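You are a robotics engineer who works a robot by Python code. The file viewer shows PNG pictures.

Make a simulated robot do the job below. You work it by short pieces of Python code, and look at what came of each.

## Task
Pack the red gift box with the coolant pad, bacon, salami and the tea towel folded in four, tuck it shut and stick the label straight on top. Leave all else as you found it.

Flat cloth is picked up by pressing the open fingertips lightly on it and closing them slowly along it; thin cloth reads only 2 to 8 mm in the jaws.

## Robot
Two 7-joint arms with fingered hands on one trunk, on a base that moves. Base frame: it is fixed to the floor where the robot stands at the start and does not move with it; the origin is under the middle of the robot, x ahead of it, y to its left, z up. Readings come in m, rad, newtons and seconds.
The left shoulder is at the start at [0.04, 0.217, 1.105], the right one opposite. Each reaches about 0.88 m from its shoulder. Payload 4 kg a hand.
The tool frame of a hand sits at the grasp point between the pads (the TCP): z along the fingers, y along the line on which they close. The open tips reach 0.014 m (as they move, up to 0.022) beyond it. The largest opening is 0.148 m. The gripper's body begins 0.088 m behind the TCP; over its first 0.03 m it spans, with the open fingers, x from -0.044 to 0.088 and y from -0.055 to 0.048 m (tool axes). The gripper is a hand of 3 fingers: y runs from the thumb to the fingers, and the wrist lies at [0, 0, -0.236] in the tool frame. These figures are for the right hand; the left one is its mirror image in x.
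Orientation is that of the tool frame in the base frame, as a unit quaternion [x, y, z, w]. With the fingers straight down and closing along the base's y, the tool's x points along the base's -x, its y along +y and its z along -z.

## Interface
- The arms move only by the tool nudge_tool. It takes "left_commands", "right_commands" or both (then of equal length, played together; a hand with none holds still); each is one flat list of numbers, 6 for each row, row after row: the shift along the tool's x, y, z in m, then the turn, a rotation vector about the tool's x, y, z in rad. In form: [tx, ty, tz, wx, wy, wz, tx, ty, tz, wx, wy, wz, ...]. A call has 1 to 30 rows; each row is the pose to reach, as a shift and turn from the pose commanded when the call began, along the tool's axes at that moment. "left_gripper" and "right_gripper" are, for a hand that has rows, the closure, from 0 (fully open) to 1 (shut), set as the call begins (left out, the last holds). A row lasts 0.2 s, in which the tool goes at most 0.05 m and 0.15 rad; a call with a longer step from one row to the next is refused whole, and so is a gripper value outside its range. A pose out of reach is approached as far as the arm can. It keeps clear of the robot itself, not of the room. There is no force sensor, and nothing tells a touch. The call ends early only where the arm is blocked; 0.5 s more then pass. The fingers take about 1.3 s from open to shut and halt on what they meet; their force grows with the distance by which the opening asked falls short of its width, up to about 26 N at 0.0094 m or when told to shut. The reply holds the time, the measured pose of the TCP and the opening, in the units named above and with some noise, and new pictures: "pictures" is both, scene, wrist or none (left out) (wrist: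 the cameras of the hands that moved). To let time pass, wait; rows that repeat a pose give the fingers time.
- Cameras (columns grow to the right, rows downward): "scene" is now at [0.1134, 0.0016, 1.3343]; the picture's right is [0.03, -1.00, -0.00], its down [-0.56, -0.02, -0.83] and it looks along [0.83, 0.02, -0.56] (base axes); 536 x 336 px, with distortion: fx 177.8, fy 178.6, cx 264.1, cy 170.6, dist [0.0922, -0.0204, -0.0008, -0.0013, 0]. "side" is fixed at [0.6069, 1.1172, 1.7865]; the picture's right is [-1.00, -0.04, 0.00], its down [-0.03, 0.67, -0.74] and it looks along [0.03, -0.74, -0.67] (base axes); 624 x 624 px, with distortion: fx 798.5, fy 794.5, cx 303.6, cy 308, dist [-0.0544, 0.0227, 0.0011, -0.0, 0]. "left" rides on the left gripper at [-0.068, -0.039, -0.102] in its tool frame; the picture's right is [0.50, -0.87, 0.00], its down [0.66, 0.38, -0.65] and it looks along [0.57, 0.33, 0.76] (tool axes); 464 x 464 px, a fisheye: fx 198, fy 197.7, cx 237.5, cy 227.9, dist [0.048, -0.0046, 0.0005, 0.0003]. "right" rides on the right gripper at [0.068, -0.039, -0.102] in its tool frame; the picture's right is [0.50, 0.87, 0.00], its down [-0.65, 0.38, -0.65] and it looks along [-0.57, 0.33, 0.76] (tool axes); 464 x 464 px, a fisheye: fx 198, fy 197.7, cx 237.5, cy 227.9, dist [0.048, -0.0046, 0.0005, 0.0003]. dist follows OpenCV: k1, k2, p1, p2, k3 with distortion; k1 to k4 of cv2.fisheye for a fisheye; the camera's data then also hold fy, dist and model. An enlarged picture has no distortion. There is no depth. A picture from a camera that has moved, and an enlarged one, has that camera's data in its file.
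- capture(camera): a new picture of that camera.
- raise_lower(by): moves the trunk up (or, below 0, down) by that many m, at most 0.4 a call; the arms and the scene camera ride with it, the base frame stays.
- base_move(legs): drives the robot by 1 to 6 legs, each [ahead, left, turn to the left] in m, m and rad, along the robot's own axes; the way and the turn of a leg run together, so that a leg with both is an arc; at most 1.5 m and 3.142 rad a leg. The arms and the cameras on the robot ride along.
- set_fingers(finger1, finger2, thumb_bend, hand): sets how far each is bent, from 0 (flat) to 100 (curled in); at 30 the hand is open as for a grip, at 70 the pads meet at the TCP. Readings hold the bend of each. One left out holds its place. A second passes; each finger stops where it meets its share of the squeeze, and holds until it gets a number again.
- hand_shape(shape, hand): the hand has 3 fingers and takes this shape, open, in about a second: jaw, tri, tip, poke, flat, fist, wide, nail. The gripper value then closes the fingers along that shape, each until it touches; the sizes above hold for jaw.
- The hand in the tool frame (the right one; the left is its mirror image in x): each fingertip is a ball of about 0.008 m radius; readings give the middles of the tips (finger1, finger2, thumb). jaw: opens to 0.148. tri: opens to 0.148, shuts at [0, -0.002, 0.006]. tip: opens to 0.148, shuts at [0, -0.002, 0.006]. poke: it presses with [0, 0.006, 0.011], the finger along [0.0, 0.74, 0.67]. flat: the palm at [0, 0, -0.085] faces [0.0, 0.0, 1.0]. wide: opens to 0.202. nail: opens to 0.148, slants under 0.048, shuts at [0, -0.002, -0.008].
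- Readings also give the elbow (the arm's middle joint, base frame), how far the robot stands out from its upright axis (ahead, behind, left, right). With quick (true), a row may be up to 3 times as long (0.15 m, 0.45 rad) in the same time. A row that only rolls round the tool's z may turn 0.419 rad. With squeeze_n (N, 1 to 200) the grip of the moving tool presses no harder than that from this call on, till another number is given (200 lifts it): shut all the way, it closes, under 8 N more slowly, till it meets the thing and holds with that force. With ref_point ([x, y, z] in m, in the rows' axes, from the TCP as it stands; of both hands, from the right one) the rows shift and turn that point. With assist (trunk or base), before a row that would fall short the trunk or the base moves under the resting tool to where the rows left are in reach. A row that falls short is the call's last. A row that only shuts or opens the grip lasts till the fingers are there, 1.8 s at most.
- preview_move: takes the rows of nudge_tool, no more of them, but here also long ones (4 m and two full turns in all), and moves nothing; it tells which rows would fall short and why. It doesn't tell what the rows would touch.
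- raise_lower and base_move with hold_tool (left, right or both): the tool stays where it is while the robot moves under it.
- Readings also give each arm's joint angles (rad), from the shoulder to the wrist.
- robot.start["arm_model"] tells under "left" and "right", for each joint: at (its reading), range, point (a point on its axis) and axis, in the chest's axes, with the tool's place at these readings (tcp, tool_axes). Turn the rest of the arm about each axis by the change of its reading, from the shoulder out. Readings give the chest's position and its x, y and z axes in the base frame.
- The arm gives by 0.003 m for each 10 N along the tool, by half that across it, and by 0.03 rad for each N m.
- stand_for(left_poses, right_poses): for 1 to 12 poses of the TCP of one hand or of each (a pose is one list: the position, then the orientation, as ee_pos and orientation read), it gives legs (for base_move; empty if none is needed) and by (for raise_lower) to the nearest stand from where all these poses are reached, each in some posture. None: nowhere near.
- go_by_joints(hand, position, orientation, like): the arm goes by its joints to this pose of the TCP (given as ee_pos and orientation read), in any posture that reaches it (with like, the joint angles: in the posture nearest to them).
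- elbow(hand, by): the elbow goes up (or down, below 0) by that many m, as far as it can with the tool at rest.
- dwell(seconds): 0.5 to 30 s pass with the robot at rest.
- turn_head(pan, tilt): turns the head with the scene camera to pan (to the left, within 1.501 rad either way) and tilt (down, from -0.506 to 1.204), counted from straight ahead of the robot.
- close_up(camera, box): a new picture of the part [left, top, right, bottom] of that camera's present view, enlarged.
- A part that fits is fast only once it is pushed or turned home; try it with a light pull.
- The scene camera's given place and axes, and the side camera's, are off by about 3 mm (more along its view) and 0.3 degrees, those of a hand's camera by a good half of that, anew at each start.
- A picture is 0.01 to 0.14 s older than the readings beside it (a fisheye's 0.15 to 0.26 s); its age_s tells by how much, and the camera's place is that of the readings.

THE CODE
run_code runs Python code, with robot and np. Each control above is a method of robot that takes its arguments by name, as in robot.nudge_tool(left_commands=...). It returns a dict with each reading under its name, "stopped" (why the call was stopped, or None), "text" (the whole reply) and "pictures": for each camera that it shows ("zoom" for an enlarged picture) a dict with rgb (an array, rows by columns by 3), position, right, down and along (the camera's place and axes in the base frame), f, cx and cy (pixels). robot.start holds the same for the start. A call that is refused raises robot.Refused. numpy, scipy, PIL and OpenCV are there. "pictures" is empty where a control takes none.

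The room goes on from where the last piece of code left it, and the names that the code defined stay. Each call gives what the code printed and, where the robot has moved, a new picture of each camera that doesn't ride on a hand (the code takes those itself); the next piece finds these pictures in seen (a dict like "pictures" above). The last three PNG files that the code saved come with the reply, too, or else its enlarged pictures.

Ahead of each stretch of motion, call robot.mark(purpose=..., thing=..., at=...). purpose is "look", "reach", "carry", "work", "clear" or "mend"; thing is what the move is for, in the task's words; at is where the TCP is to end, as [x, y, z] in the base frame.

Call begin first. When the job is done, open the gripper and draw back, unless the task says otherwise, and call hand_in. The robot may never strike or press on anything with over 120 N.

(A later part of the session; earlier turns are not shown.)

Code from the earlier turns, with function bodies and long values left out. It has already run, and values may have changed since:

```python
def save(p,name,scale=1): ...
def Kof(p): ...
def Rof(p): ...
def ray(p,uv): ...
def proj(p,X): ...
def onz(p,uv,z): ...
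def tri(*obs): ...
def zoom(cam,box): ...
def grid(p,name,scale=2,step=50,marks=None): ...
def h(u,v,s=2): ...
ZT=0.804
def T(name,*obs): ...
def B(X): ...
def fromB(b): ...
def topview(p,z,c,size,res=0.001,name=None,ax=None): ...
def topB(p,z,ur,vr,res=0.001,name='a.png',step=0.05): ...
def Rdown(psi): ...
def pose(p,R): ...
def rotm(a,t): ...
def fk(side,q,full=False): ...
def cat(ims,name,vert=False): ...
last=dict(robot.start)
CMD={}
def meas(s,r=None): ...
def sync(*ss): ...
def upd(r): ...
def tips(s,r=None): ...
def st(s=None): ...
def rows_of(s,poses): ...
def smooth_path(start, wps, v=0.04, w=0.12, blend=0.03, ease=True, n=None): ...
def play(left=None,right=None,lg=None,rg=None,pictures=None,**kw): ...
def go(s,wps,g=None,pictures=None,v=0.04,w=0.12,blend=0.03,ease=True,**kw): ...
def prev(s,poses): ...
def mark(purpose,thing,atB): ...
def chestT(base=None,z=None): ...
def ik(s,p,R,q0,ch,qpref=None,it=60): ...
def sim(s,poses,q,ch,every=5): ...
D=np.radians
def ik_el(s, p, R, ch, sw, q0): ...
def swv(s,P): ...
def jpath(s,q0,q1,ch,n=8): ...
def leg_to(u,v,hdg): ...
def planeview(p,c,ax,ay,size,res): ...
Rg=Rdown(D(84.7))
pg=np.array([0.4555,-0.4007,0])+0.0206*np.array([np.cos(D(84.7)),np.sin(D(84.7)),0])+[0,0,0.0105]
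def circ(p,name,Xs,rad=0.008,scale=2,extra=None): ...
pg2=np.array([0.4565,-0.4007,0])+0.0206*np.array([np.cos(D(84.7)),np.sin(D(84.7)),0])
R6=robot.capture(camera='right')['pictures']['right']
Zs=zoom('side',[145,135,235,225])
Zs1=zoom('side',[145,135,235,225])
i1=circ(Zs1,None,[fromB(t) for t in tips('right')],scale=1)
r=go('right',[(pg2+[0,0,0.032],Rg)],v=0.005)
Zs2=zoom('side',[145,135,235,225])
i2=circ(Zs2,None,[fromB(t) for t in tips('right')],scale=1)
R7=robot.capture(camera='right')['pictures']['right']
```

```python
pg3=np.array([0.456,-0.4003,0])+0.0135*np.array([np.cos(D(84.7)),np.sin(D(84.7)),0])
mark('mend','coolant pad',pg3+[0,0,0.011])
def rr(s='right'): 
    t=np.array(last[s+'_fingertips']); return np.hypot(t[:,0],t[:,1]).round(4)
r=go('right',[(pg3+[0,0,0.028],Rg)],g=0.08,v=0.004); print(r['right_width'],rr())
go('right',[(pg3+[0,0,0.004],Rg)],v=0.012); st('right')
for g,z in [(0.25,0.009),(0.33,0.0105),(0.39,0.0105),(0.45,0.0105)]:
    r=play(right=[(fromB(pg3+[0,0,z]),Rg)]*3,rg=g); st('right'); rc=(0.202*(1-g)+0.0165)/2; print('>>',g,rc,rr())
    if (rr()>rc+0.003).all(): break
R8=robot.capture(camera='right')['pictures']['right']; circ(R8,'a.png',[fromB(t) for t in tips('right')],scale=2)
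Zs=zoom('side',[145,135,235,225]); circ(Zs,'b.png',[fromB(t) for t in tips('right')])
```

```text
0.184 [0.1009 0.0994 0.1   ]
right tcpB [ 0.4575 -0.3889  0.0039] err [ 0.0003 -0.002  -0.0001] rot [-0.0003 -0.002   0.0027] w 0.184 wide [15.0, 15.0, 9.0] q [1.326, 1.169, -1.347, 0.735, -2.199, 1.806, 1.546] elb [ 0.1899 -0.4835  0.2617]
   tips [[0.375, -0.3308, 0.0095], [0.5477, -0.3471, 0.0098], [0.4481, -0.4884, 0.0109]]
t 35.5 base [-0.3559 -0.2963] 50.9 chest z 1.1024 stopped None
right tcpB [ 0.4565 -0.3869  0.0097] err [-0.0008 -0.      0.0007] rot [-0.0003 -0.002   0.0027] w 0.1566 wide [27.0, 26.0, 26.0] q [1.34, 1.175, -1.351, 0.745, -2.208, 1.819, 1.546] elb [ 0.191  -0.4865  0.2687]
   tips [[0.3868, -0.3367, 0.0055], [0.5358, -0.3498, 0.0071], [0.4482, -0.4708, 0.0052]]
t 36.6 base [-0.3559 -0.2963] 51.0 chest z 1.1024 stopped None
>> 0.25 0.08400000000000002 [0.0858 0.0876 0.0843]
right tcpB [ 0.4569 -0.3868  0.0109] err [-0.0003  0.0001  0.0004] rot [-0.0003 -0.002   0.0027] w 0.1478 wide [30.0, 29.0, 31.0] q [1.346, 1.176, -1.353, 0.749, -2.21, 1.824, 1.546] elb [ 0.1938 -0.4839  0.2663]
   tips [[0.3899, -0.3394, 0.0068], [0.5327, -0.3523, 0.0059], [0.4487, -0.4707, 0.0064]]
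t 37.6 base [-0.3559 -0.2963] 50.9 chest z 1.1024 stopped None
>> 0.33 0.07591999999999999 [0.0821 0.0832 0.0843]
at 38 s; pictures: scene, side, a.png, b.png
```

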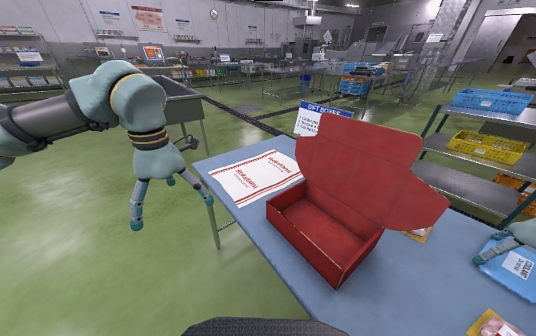

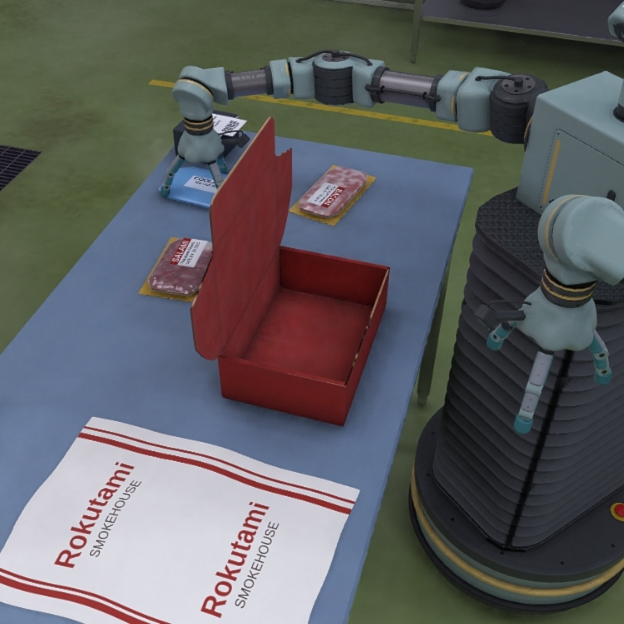

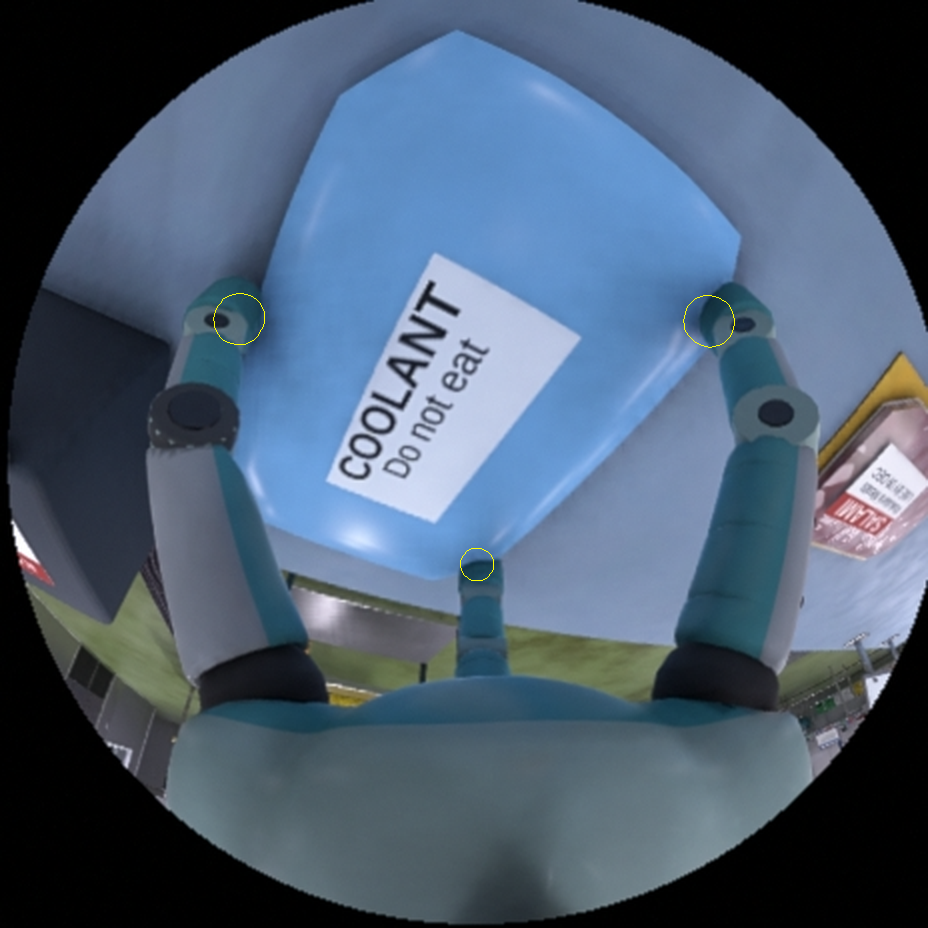

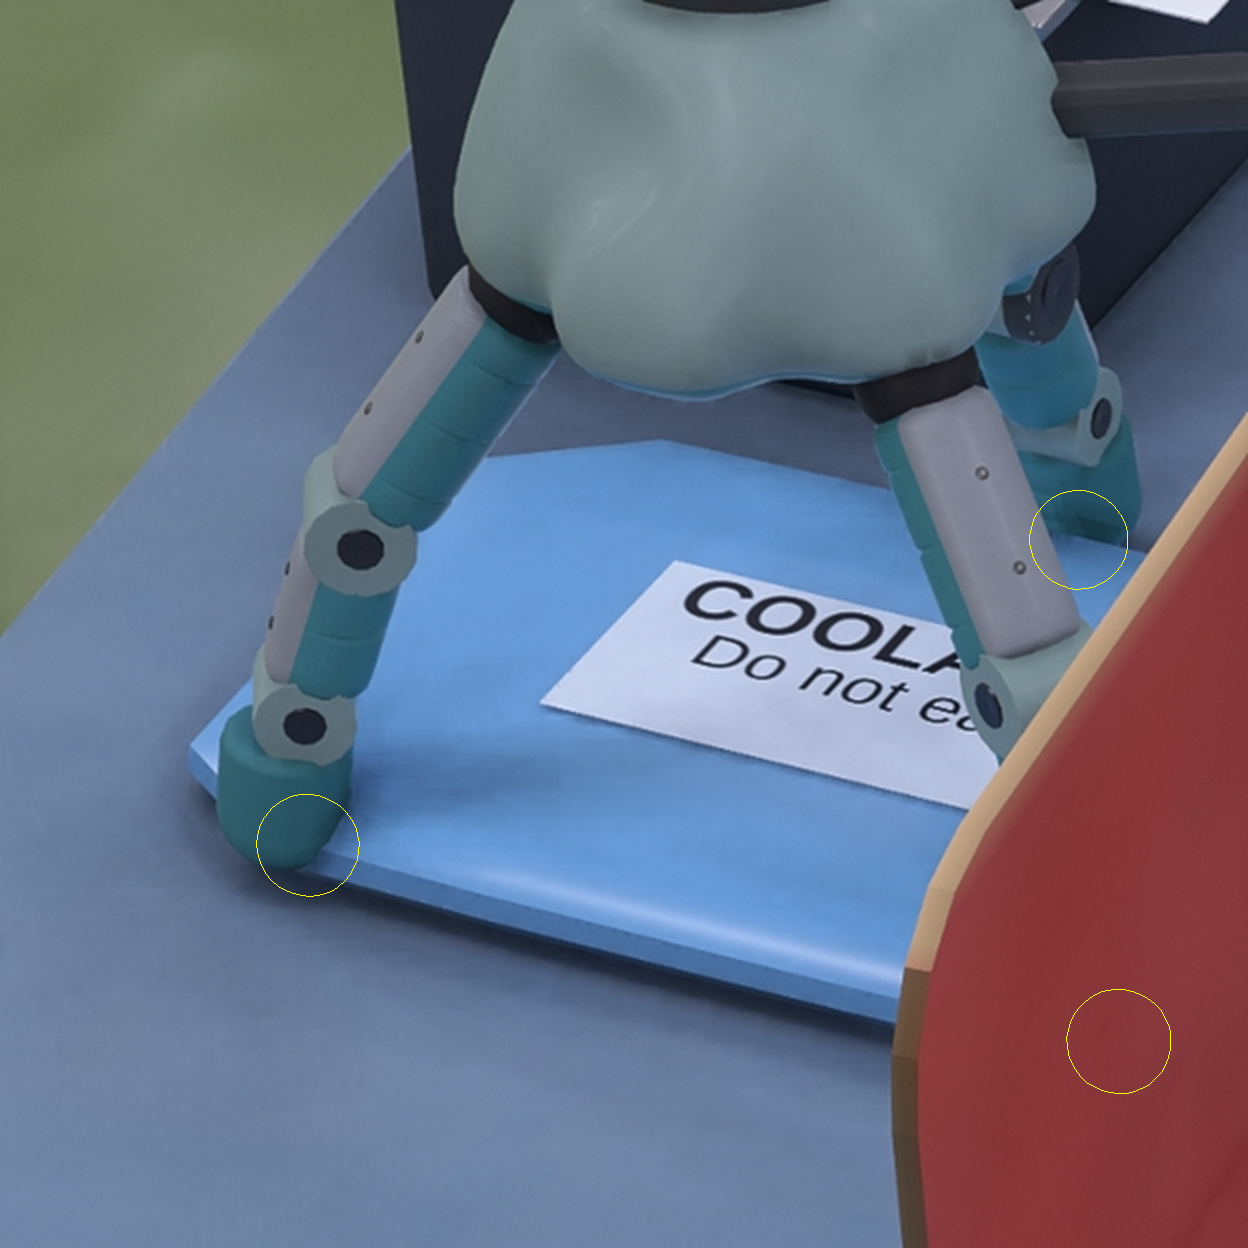

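```python
mark('carry','coolant pad',[0.088,0,0.016])
r=go('right',[(pg3+[0,0,0.035],Rg)],v=0.006); st('right'); print(rr())
R9=robot.capture(camera='right')['pictures']['right']; circ(R9,'a.png',[fromB(t) for t in tips('right')],scale=2)
Zs=zoom('side',[145,135,235,225]); circ(Zs,'b.png',[fromB(t) for t in tips('right')],scale=1.5)
```

```text
right tcpB [ 0.4574 -0.3872  0.0353] err [ 0.0001 -0.0003  0.0003] rot [-0.0003 -0.002   0.0027] w 0.1327 wide [34.0, 34.0, 35.0] q [1.415, 1.182, -1.377, 0.756, -2.255, 1.892, 1.517] elb [ 0.1882 -0.4838  0.279 ]
   tips [[0.3958, -0.344, 0.0292], [0.5254, -0.3551, 0.0293], [0.45, -0.463, 0.0294]]
t 39.6 base [-0.3559 -0.2963] 50.9 chest z 1.1024 stopped None
[0.0752 0.0752 0.0762]
at 40 s; pictures: scene, side, a.png, b.png
```

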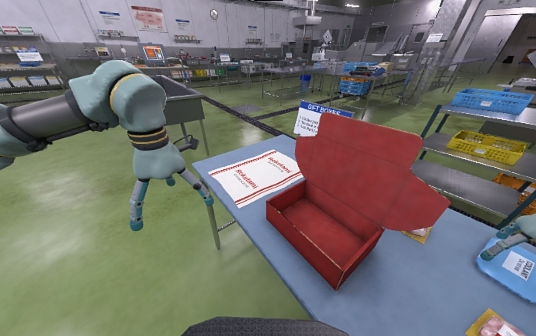

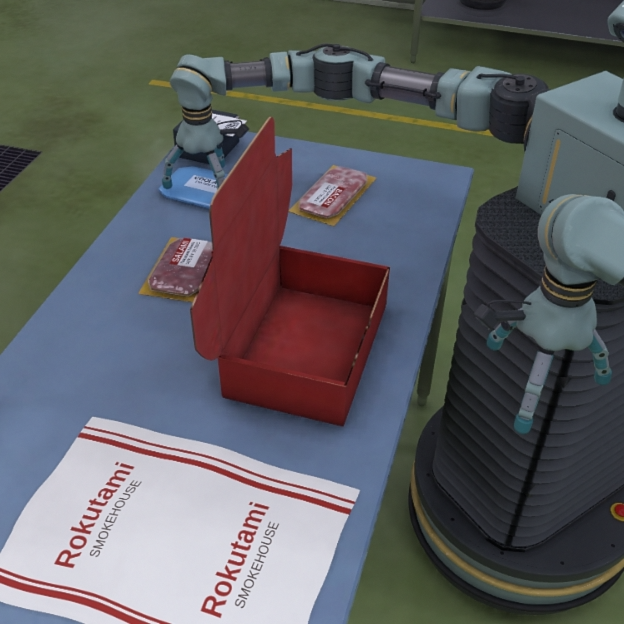

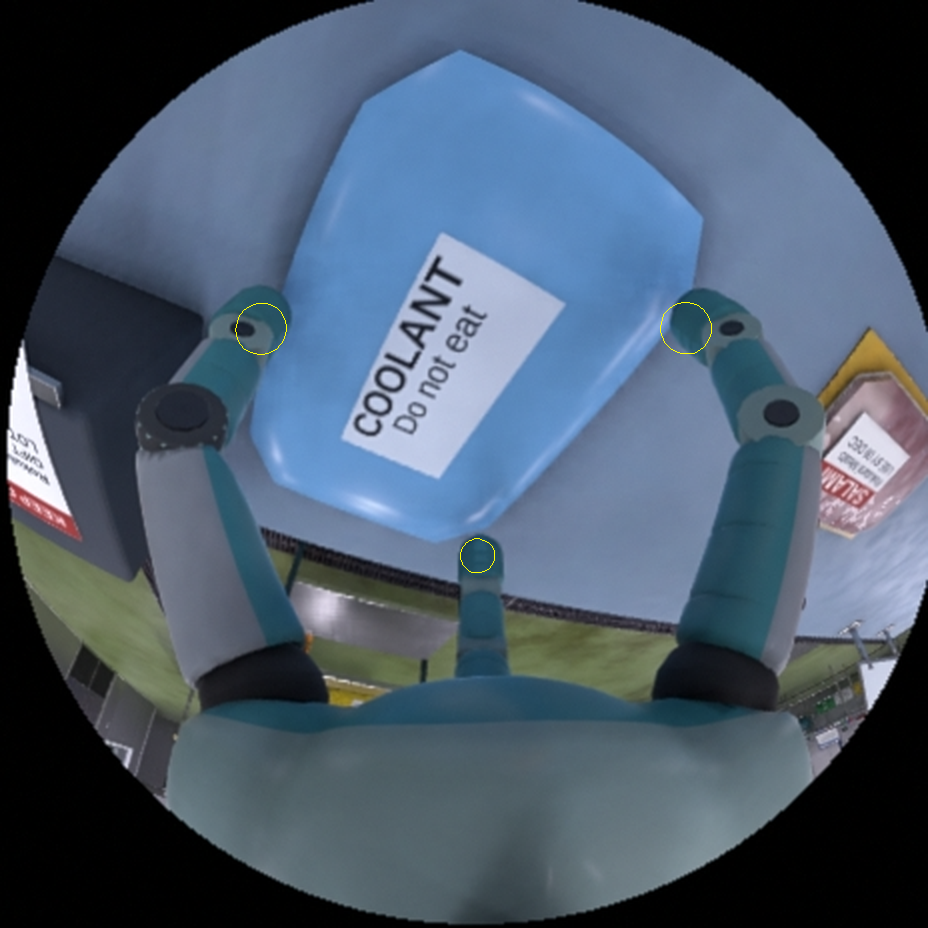

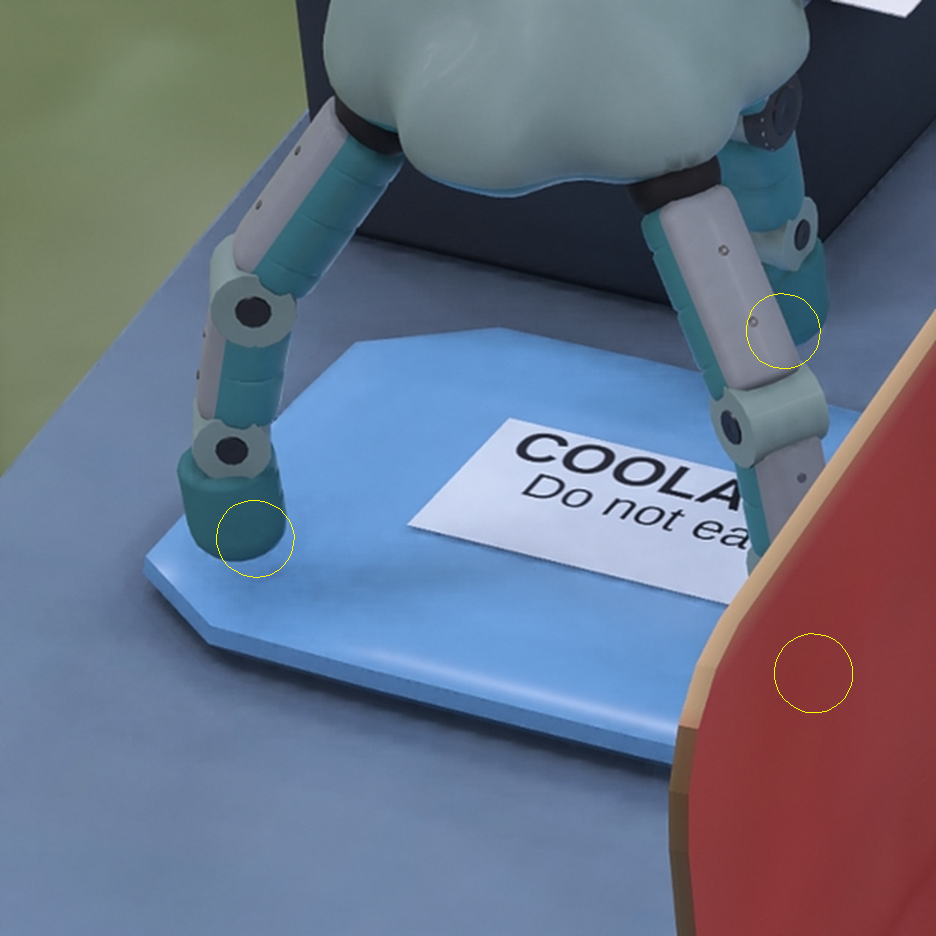

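```python
pg3=np.array([0.4555,-0.402,0])+0.0135*np.array([np.cos(D(84.7)),np.sin(D(84.7)),0])
mark('mend','coolant pad',pg3+[0,0,0.006])
r=go('right',[(pg3+[0,0,0.024],Rg)],g=0.08,v=0.005); print(r['right_width'],rr())
go('right',[(pg3+[0,0,-0.002],Rg)],v=0.012); st('right')
z=-0.002
while z>-0.012:
    e=meas('right')[0][2]-CMD['right'][0][2]
    if e>0.0016: break
    z-=0.0025; play(right=[(fromB(pg3+[0,0,z]),Rg)]*2); st('right'); print(rr())
Zs=zoom('side',[145,135,235,225]); circ(Zs,'b.png',[fromB(t) for t in tips('right')],scale=1.5)
```

```text
0.186 [0.1014 0.0997 0.1014]
right tcpB [ 0.4564 -0.3886 -0.0028] err [-0.0004 -0.     -0.0008] rot [-0.0003 -0.002   0.0027] w 0.186 wide [13.0, 14.0, 9.0] q [1.309, 1.169, -1.34, 0.735, -2.19, 1.791, 1.552] elb [ 0.1905 -0.4812  0.2621]
   tips [[0.3741, -0.3293, 0.0041], [0.5469, -0.3469, 0.0039], [0.4467, -0.4895, 0.0037]]
t 42.4 base [-0.3559 -0.2963] 50.9 chest z 1.1024 stopped None
right tcpB [ 0.4571 -0.3883 -0.0041] err [0.0004 0.0003 0.0004] rot [-0.0003 -0.002   0.0027] w 0.186 wide [13.0, 14.0, 9.0] q [1.304, 1.169, -1.339, 0.737, -2.187, 1.785, 1.557] elb [ 0.1931 -0.4829  0.2613]
   tips [[0.3749, -0.329, 0.0028], [0.5487, -0.3474, 0.0025], [0.4475, -0.4892, 0.0024]]
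t 42.8 base [-0.3559 -0.2963] 50.9 chest z 1.1024 stopped None
[0.1014 0.1003 0.1014]
right tcpB [ 0.4564 -0.3894 -0.0048] err [-0.0004 -0.0008  0.0022] rot [-0.0003 -0.002   0.0067] w 0.1867 wide [13.0, 13.0, 8.0] q [1.3, 1.166, -1.337, 0.728, -2.183, 1.78, 1.553] elb [ 0.1894 -0.4835  0.2611]
   tips [[0.3744, -0.3298, 0.0021], [0.5489, -0.3477, 0.0034], [0.4463, -0.4903, 0.0017]]
t 43.4 base [-0.3559 -0.2963] 50.9 chest z 1.1013 stopped None
[0.1014 0.1014 0.1014]
at 43 s; pictures: scene, side, b.png
```

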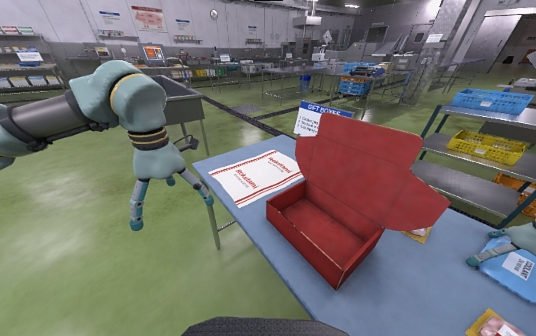

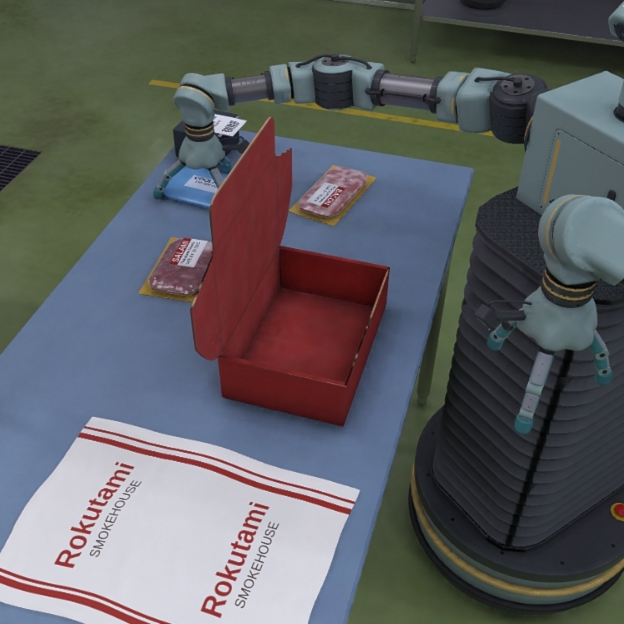

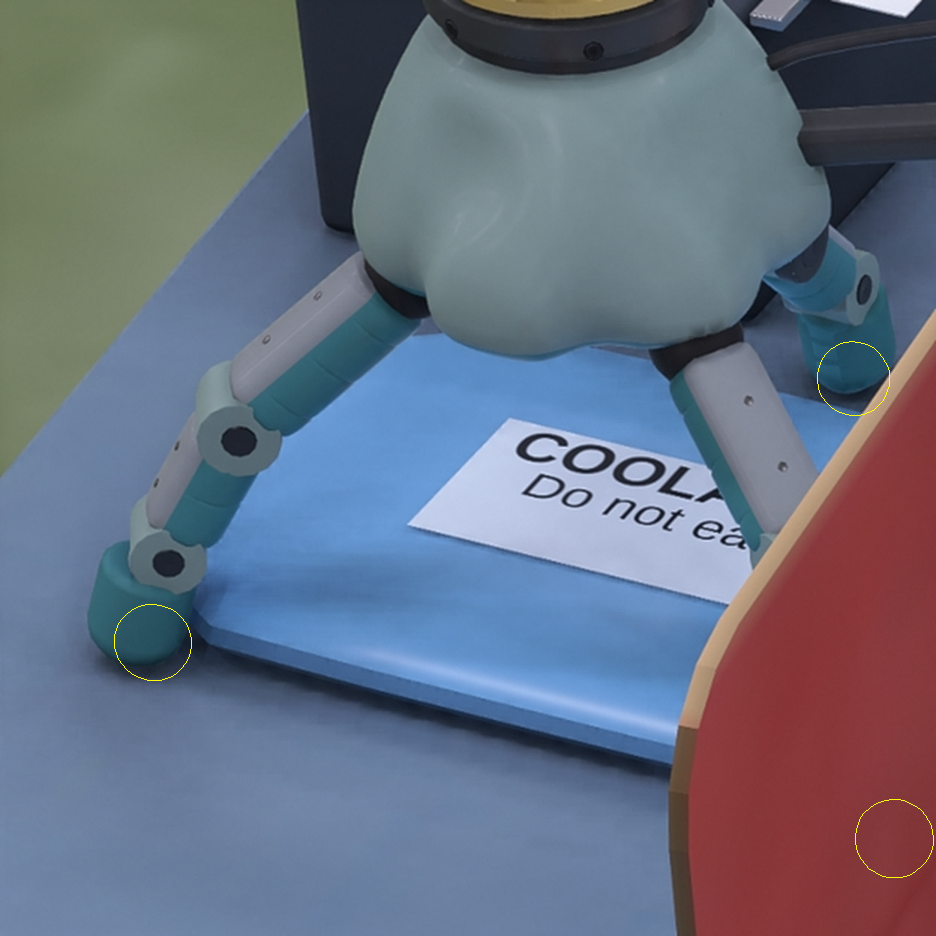

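```python
for g,z in [(0.14,0.0),(0.20,0.003),(0.27,0.005),(0.34,0.0055),(0.40,0.006)]:
    r=play(right=[(fromB(pg3+[0,0,z]),Rg)]*2,rg=g); st('right'); rc=(0.202*(1-g)+0.0165)/2; print('>>',g,rc,rr())
    if (rr()>rc+0.005).all(): break
r=upd(robot.dwell(seconds=0.7)); st('right'); print(rr())
R8=robot.capture(camera='right')['pictures']['right']; circ(R8,'a.png',[fromB(t) for t in tips('right')],scale=2)
Zs=zoom('side',[145,135,235,225]); circ(Zs,'b.png',[fromB(t) for t in tips('right')])
```

```text
right tcpB [ 0.4562 -0.3881  0.0063] err [-0.0006  0.0005  0.0063] rot [-0.0046 -0.0032  0.0047] w 0.1554 wide [29.0, 29.0, 20.0] q [1.321, 1.176, -1.34, 0.745, -2.194, 1.803, 1.552] elb [ 0.188  -0.4819  0.2664]
   tips [[0.3892, -0.3395, 0.0036], [0.532, -0.3526, 0.0034], [0.4474, -0.4742, 0.0052]]
t 44.4 base [-0.3558 -0.2963] 50.9 chest z 1.1023 stopped None
>> 0.14 0.09511 [0.0828 0.0837 0.0865]
right tcpB [ 0.4561 -0.3896  0.0059] err [-0.0006 -0.001   0.0029] rot [-0.0023 -0.0016  0.0047] w 0.1629 wide [26.0, 26.0, 17.0] q [1.323, 1.178, -1.342, 0.749, -2.196, 1.805, 1.552] elb [ 0.1878 -0.4841  0.2656]
   tips [[0.3857, -0.3391, 0.0026], [0.5341, -0.3521, 0.0036], [0.4473, -0.4756, 0.005]]
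t 45.4 base [-0.3559 -0.2963] 50.9 chest z 1.1028 stopped None
>> 0.2 0.08905000000000002 [0.0867 0.0866 0.0865]
right tcpB [ 0.4568 -0.3877  0.0098] err [0.     0.0008 0.0048] rot [-0.0046 -0.0032  0.0047] w 0.1452 wide [32.0, 32.0, 27.0] q [1.333, 1.178, -1.344, 0.75, -2.201, 1.813, 1.548] elb [ 0.191  -0.486   0.2667]
   tips [[0.3954, -0.34, 0.0028], [0.5256, -0.3531, 0.0033], [0.4487, -0.4745, 0.0056]]
t 46.4 base [-0.3559 -0.2962] 51.0 chest z 1.1029 stopped None
>> 0.27 0.08198 [0.0777 0.077  0.0872]
right tcpB [ 0.456  -0.3869  0.0084] err [-0.0007  0.0017  0.0029] rot [-0.0023 -0.0016  0.0047] w 0.1452 wide [30.0, 30.0, 31.0] q [1.333, 1.178, -1.346, 0.75, -2.203, 1.813, 1.548] elb [ 0.1929 -0.4849  0.2672]
   tips [[0.3888, -0.3375, 0.0036], [0.5296, -0.3516, 0.0037], [0.4483, -0.4726, 0.0051]]
t 47.0 base [-0.3559 -0.2963] 50.9 chest z 1.1029 stopped None
>> 0.34 0.07491 [0.0834 0.0816 0.0861]
right tcpB [ 0.456  -0.3869  0.0083] err [-0.0007  0.0017  0.0028] rot [-0.0023 -0.0016  0.0047] w 0.1451 wide [30.0, 30.0, 31.0] q [1.333, 1.176, -1.347, 0.75, -2.203, 1.813, 1.548] elb [ 0.1929 -0.4849  0.2672]
   tips [[0.3888, -0.3375, 0.0035], [0.5295, -0.3516, 0.0037], [0.4483, -0.4726, 0.005]]
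t 47.7 base [-0.3559 -0.2963] 50.9 chest z 1.1029 stopped None
[0.0834 0.0815 0.0861]
at 48 s; pictures: scene, side, a.png, b.png
```

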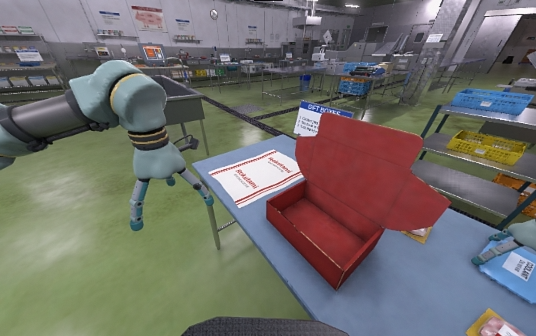

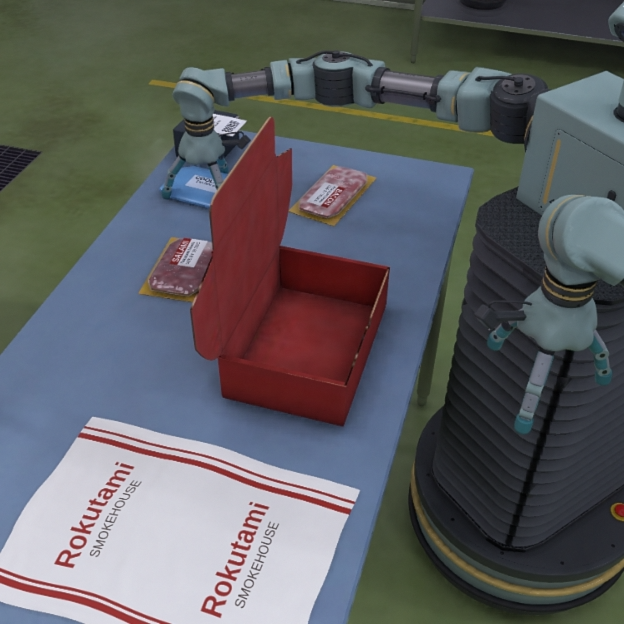

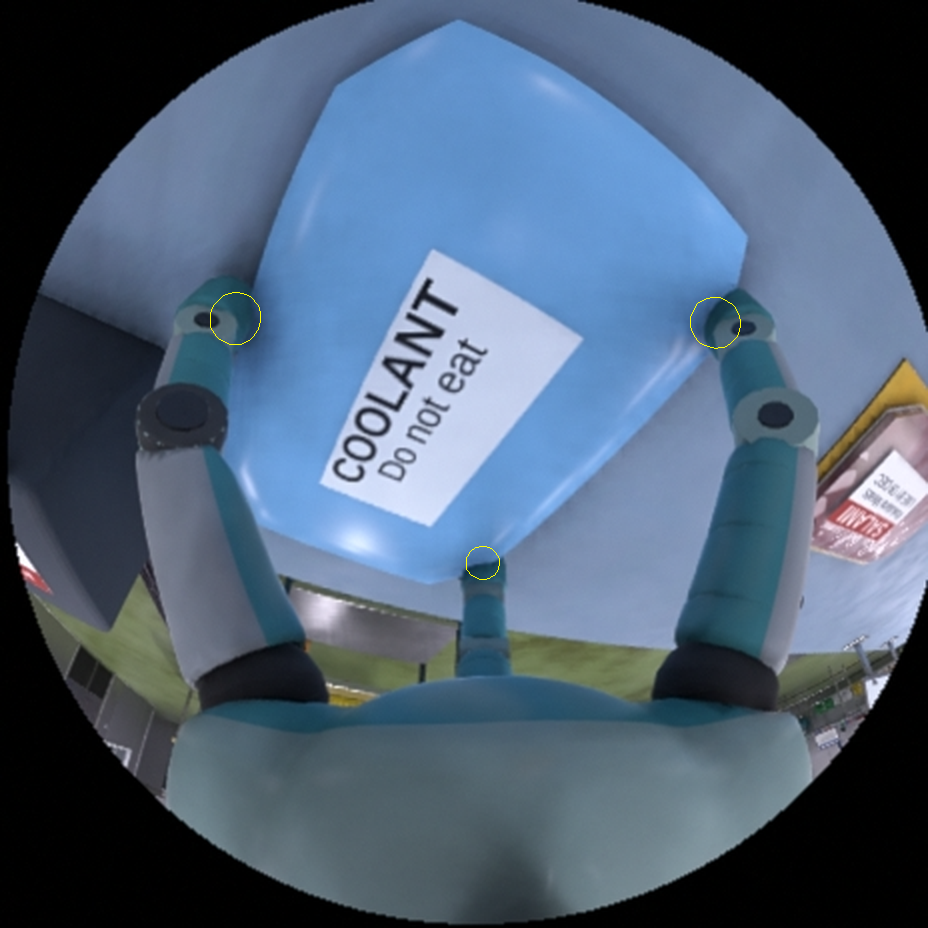

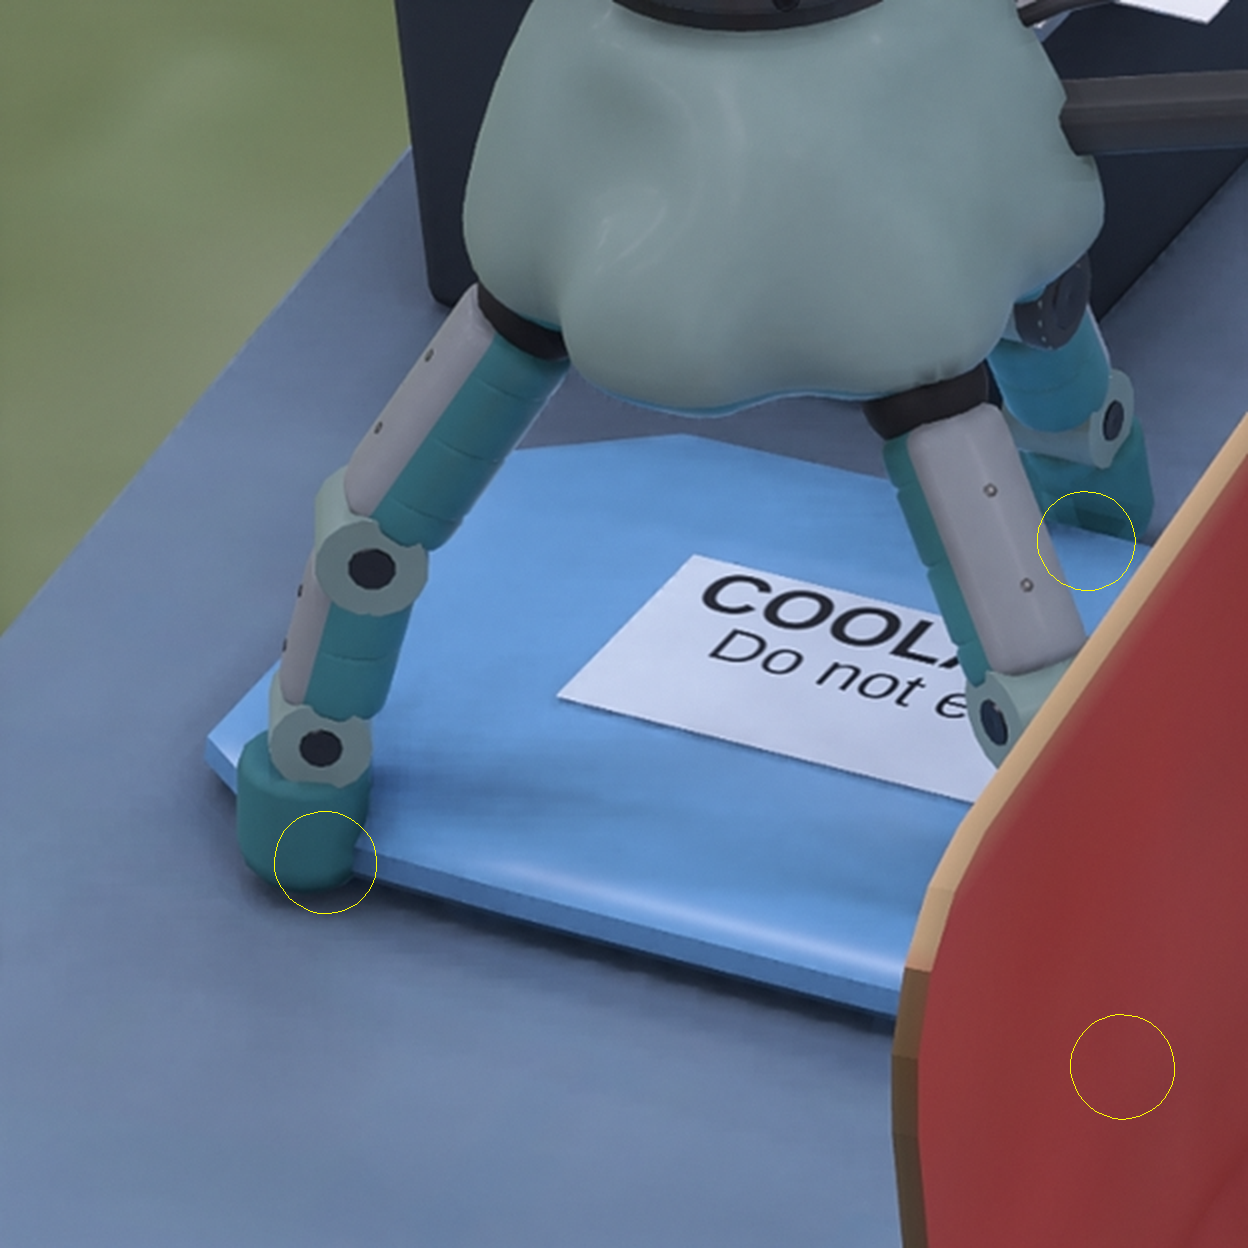

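```python
Rg2=Rg@rotm([1,0,0],-0.016)
mark('carry','coolant pad',[0.088,0,0.016])
r=play(right=[(fromB(pg3+[0,0,0.0052]),Rg2)]*2); st('right'); print(rr())
r=go('right',[(pg3+[0,0,0.022],Rg2)],v=0.004); st('right'); print(rr())
R9=robot.capture(camera='right')['pictures']['right']; circ(R9,'a.png',[fromB(t) for t in tips('right')],scale=2)
Zs=zoom('side',[145,135,235,225]); circ(Zs,'b.png',[fromB(t) for t in tips('right')],scale=1.5)
```

```text
right tcpB [ 0.456  -0.3874  0.0086] err [-0.0008  0.0011  0.0034] rot [0.0061 0.0017 0.0008] w 0.1452 wide [30.0, 30.0, 31.0] q [1.33, 1.183, -1.342, 0.752, -2.194, 1.81, 1.545] elb [ 0.1861 -0.4854  0.2661]
   tips [[0.3901, -0.3375, 0.0046], [0.531, -0.3519, 0.0044], [0.4486, -0.4732, 0.0047]]
t 48.3 base [-0.3559 -0.2963] 50.9 chest z 1.1018 stopped None
[0.0826 0.083  0.0861]
right tcpB [ 0.4576 -0.3897  0.0232] err [ 0.0009 -0.0011  0.0012] rot [0.0038 0.0001 0.0047] w 0.1383 wide [36.0, 37.0, 33.0] q [1.374, 1.19, -1.354, 0.759, -2.22, 1.854, 1.525] elb [ 0.1917 -0.4879  0.2738]
   tips [[0.4014, -0.349, 0.0146], [0.5199, -0.3608, 0.0149], [0.4503, -0.4637, 0.0157]]
t 50.3 base [-0.3559 -0.2963] 50.9 chest z 1.1018 stopped None
[0.0693 0.0686 0.0745]
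at 50 s; pictures: scene, side, a.png, b.png
```

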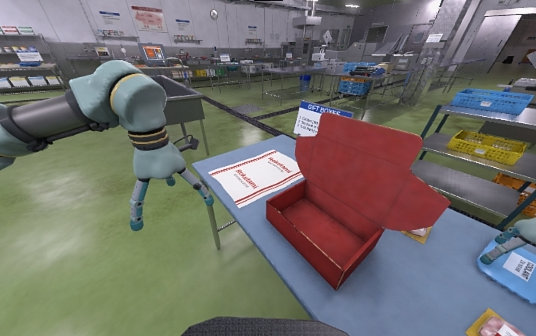

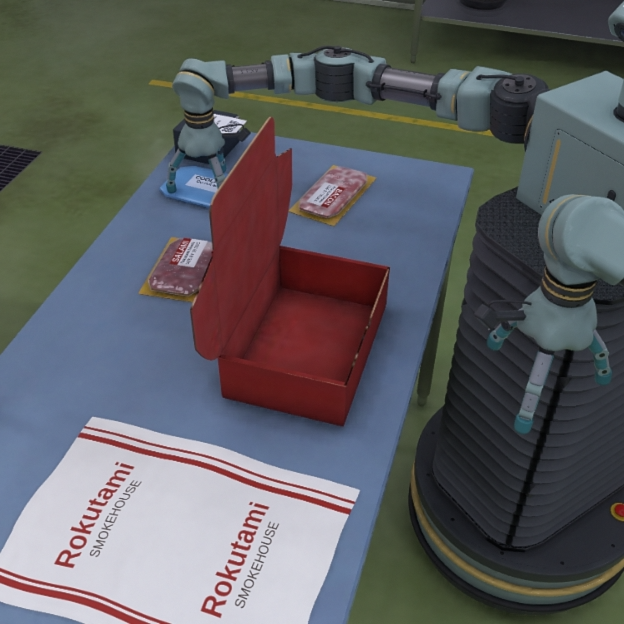

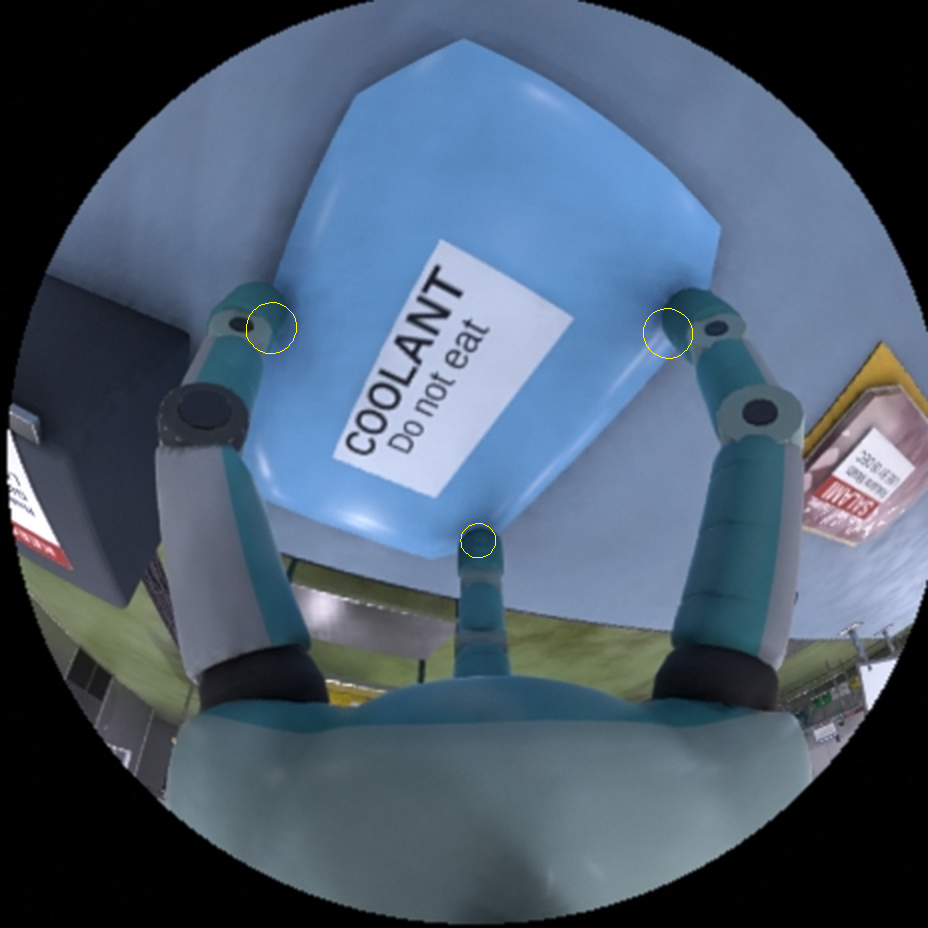

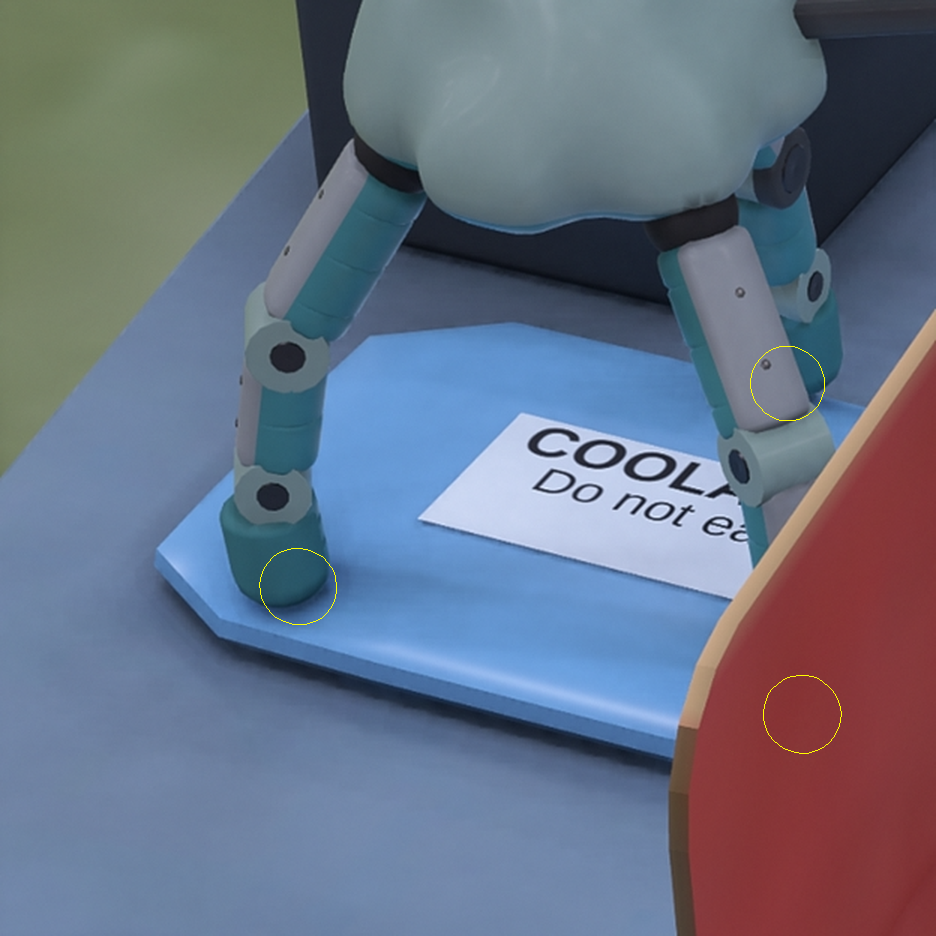

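```python
cs=np.array([B(onz(R9,h(*uv),ZT+0.015)) for uv in [(441,239),(332,457),(436,498),(574,318)]]); print(cs,cs.mean(0))
d=(cs[1]-cs[0]+cs[2]-cs[3]); ang=np.degrees(np.arctan2(d[1],d[0])); print(ang)
print('disp corner',[B(onz(R9,h(*uv),ZT-0.002)) for uv in [(188,333),(175,420)]])
```

```text
[[ 0.4071 -0.4236  0.015 ]
 [ 0.496  -0.4333  0.015 ]
 [ 0.5006 -0.3886  0.015 ]
 [ 0.4118 -0.3792  0.015 ]] [ 0.4539 -0.4062  0.015 ]
-6.129173049017756
disp corner [array([ 0.4743, -0.5055, -0.002 ]), array([ 0.5232, -0.5138, -0.002 ])]
at 50 s; pictures: none, as the robot has not moved
```

```python
a=D(-6.1); pg4=np.array([0.453,-0.4058,0])-0.023*np.array([np.cos(a),np.sin(a),0]); Rg4=Rdown(D(113.9))
mark('mend','coolant pad',pg4+[0,0,0.01])
cur=B(CMD['right'][0])
go('right',[(cur+[-0.005,-0.003,0.016],Rdown(D(90))),(pg4+[0,0,0.034],Rg4),(pg4+[0,0,0.0095],Rg4)],g=0.17,v=0.012,w=0.1,blend=0.01); st('right'); print(rr())
Ra=robot.capture(camera='right')['pictures']['right']; i1=circ(Ra,None,[fromB(t) for t in tips('right')],scale=1.5)
def ang(s='right'):
    t=np.array(last[s+'_fingertips']); return np.degrees(np.arctan2(t[:,1],t[:,0])).round(1),t[:,2]
print(ang())
if rr().min()>0.086 and abs(meas('right')[0][2]-CMD['right'][0][2])<0.002:
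    play(right=[CMD['right']],rg=1.0); st('right'); print(rr(),ang())
    upd(robot.dwell(seconds=0.6)); st('right'); print(rr(),ang())
Rb=robot.capture(camera='right')['pictures']['right']; i2=circ(Rb,None,[fromB(t) for t in tips('right')],scale=1.5)
cat([i1,i2],'a.png')
Zs=zoom('side',[150,135,240,225]); circ(Zs,'b.png',[fromB(t) for t in tips('right')],scale=1.5)
```

```text
right tcpB [ 0.43   -0.4053  0.0104] err [-0.0002 -0.0019  0.0009] rot [-0.0037 -0.0043  0.0042] w 0.1652 wide [22.0, 22.0, 15.0] q [1.312, 1.316, -1.384, 1.009, -2.145, 1.778, 1.176] elb [ 0.179  -0.529   0.2763]
   tips [[0.3395, -0.3944, 0.0092], [0.4845, -0.3314, 0.0108], [0.4665, -0.4903, 0.0102]]
t 52.7 base [-0.3559 -0.2963] 50.9 chest z 1.1011 stopped None
[0.0911 0.0918 0.0925]
(array([ 30.5, 150.1, -89.6]), array([ 0.001 ,  0.0001, -0.0001]))
right tcpB [ 0.4287 -0.4048  0.0118] err [-0.0014 -0.0014  0.0023] rot [-0.0035 -0.0063  0.0022] w 0.1426 wide [33.0, 31.0, 31.0] q [1.314, 1.316, -1.382, 1.009, -2.143, 1.778, 1.176] elb [ 0.179  -0.529   0.2763]
   tips [[0.3538, -0.3962, 0.0048], [0.4755, -0.341, 0.0065], [0.4614, -0.4777, 0.0052]]
t 54.3 base [-0.3559 -0.2963] 50.9 chest z 1.1027 stopped None
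[0.0754 0.0791 0.0799] (array([ 30.3, 150. , -90.4]), array([0.0067, 0.0059, 0.0063]))
right tcpB [ 0.4286 -0.4049  0.012 ] err [-0.0015 -0.0016  0.0025] rot [-0.0035 -0.0063  0.0022] w 0.1432 wide [33.0, 31.0, 31.0] q [1.314, 1.316, -1.382, 1.009, -2.145, 1.78, 1.176] elb [ 0.179  -0.529   0.2763]
   tips [[0.3538, -0.3963, 0.005], [0.4754, -0.3411, 0.0067], [0.4608, -0.4786, 0.0045]]
t 54.9 base [-0.3559 -0.2963] 50.9 chest z 1.1027 stopped None
[0.0754 0.0791 0.0804] (array([ 30.3, 150. , -89.8]), array([0.0067, 0.0059, 0.0072]))
at 55 s; pictures: scene, side, a.png, b.png
```

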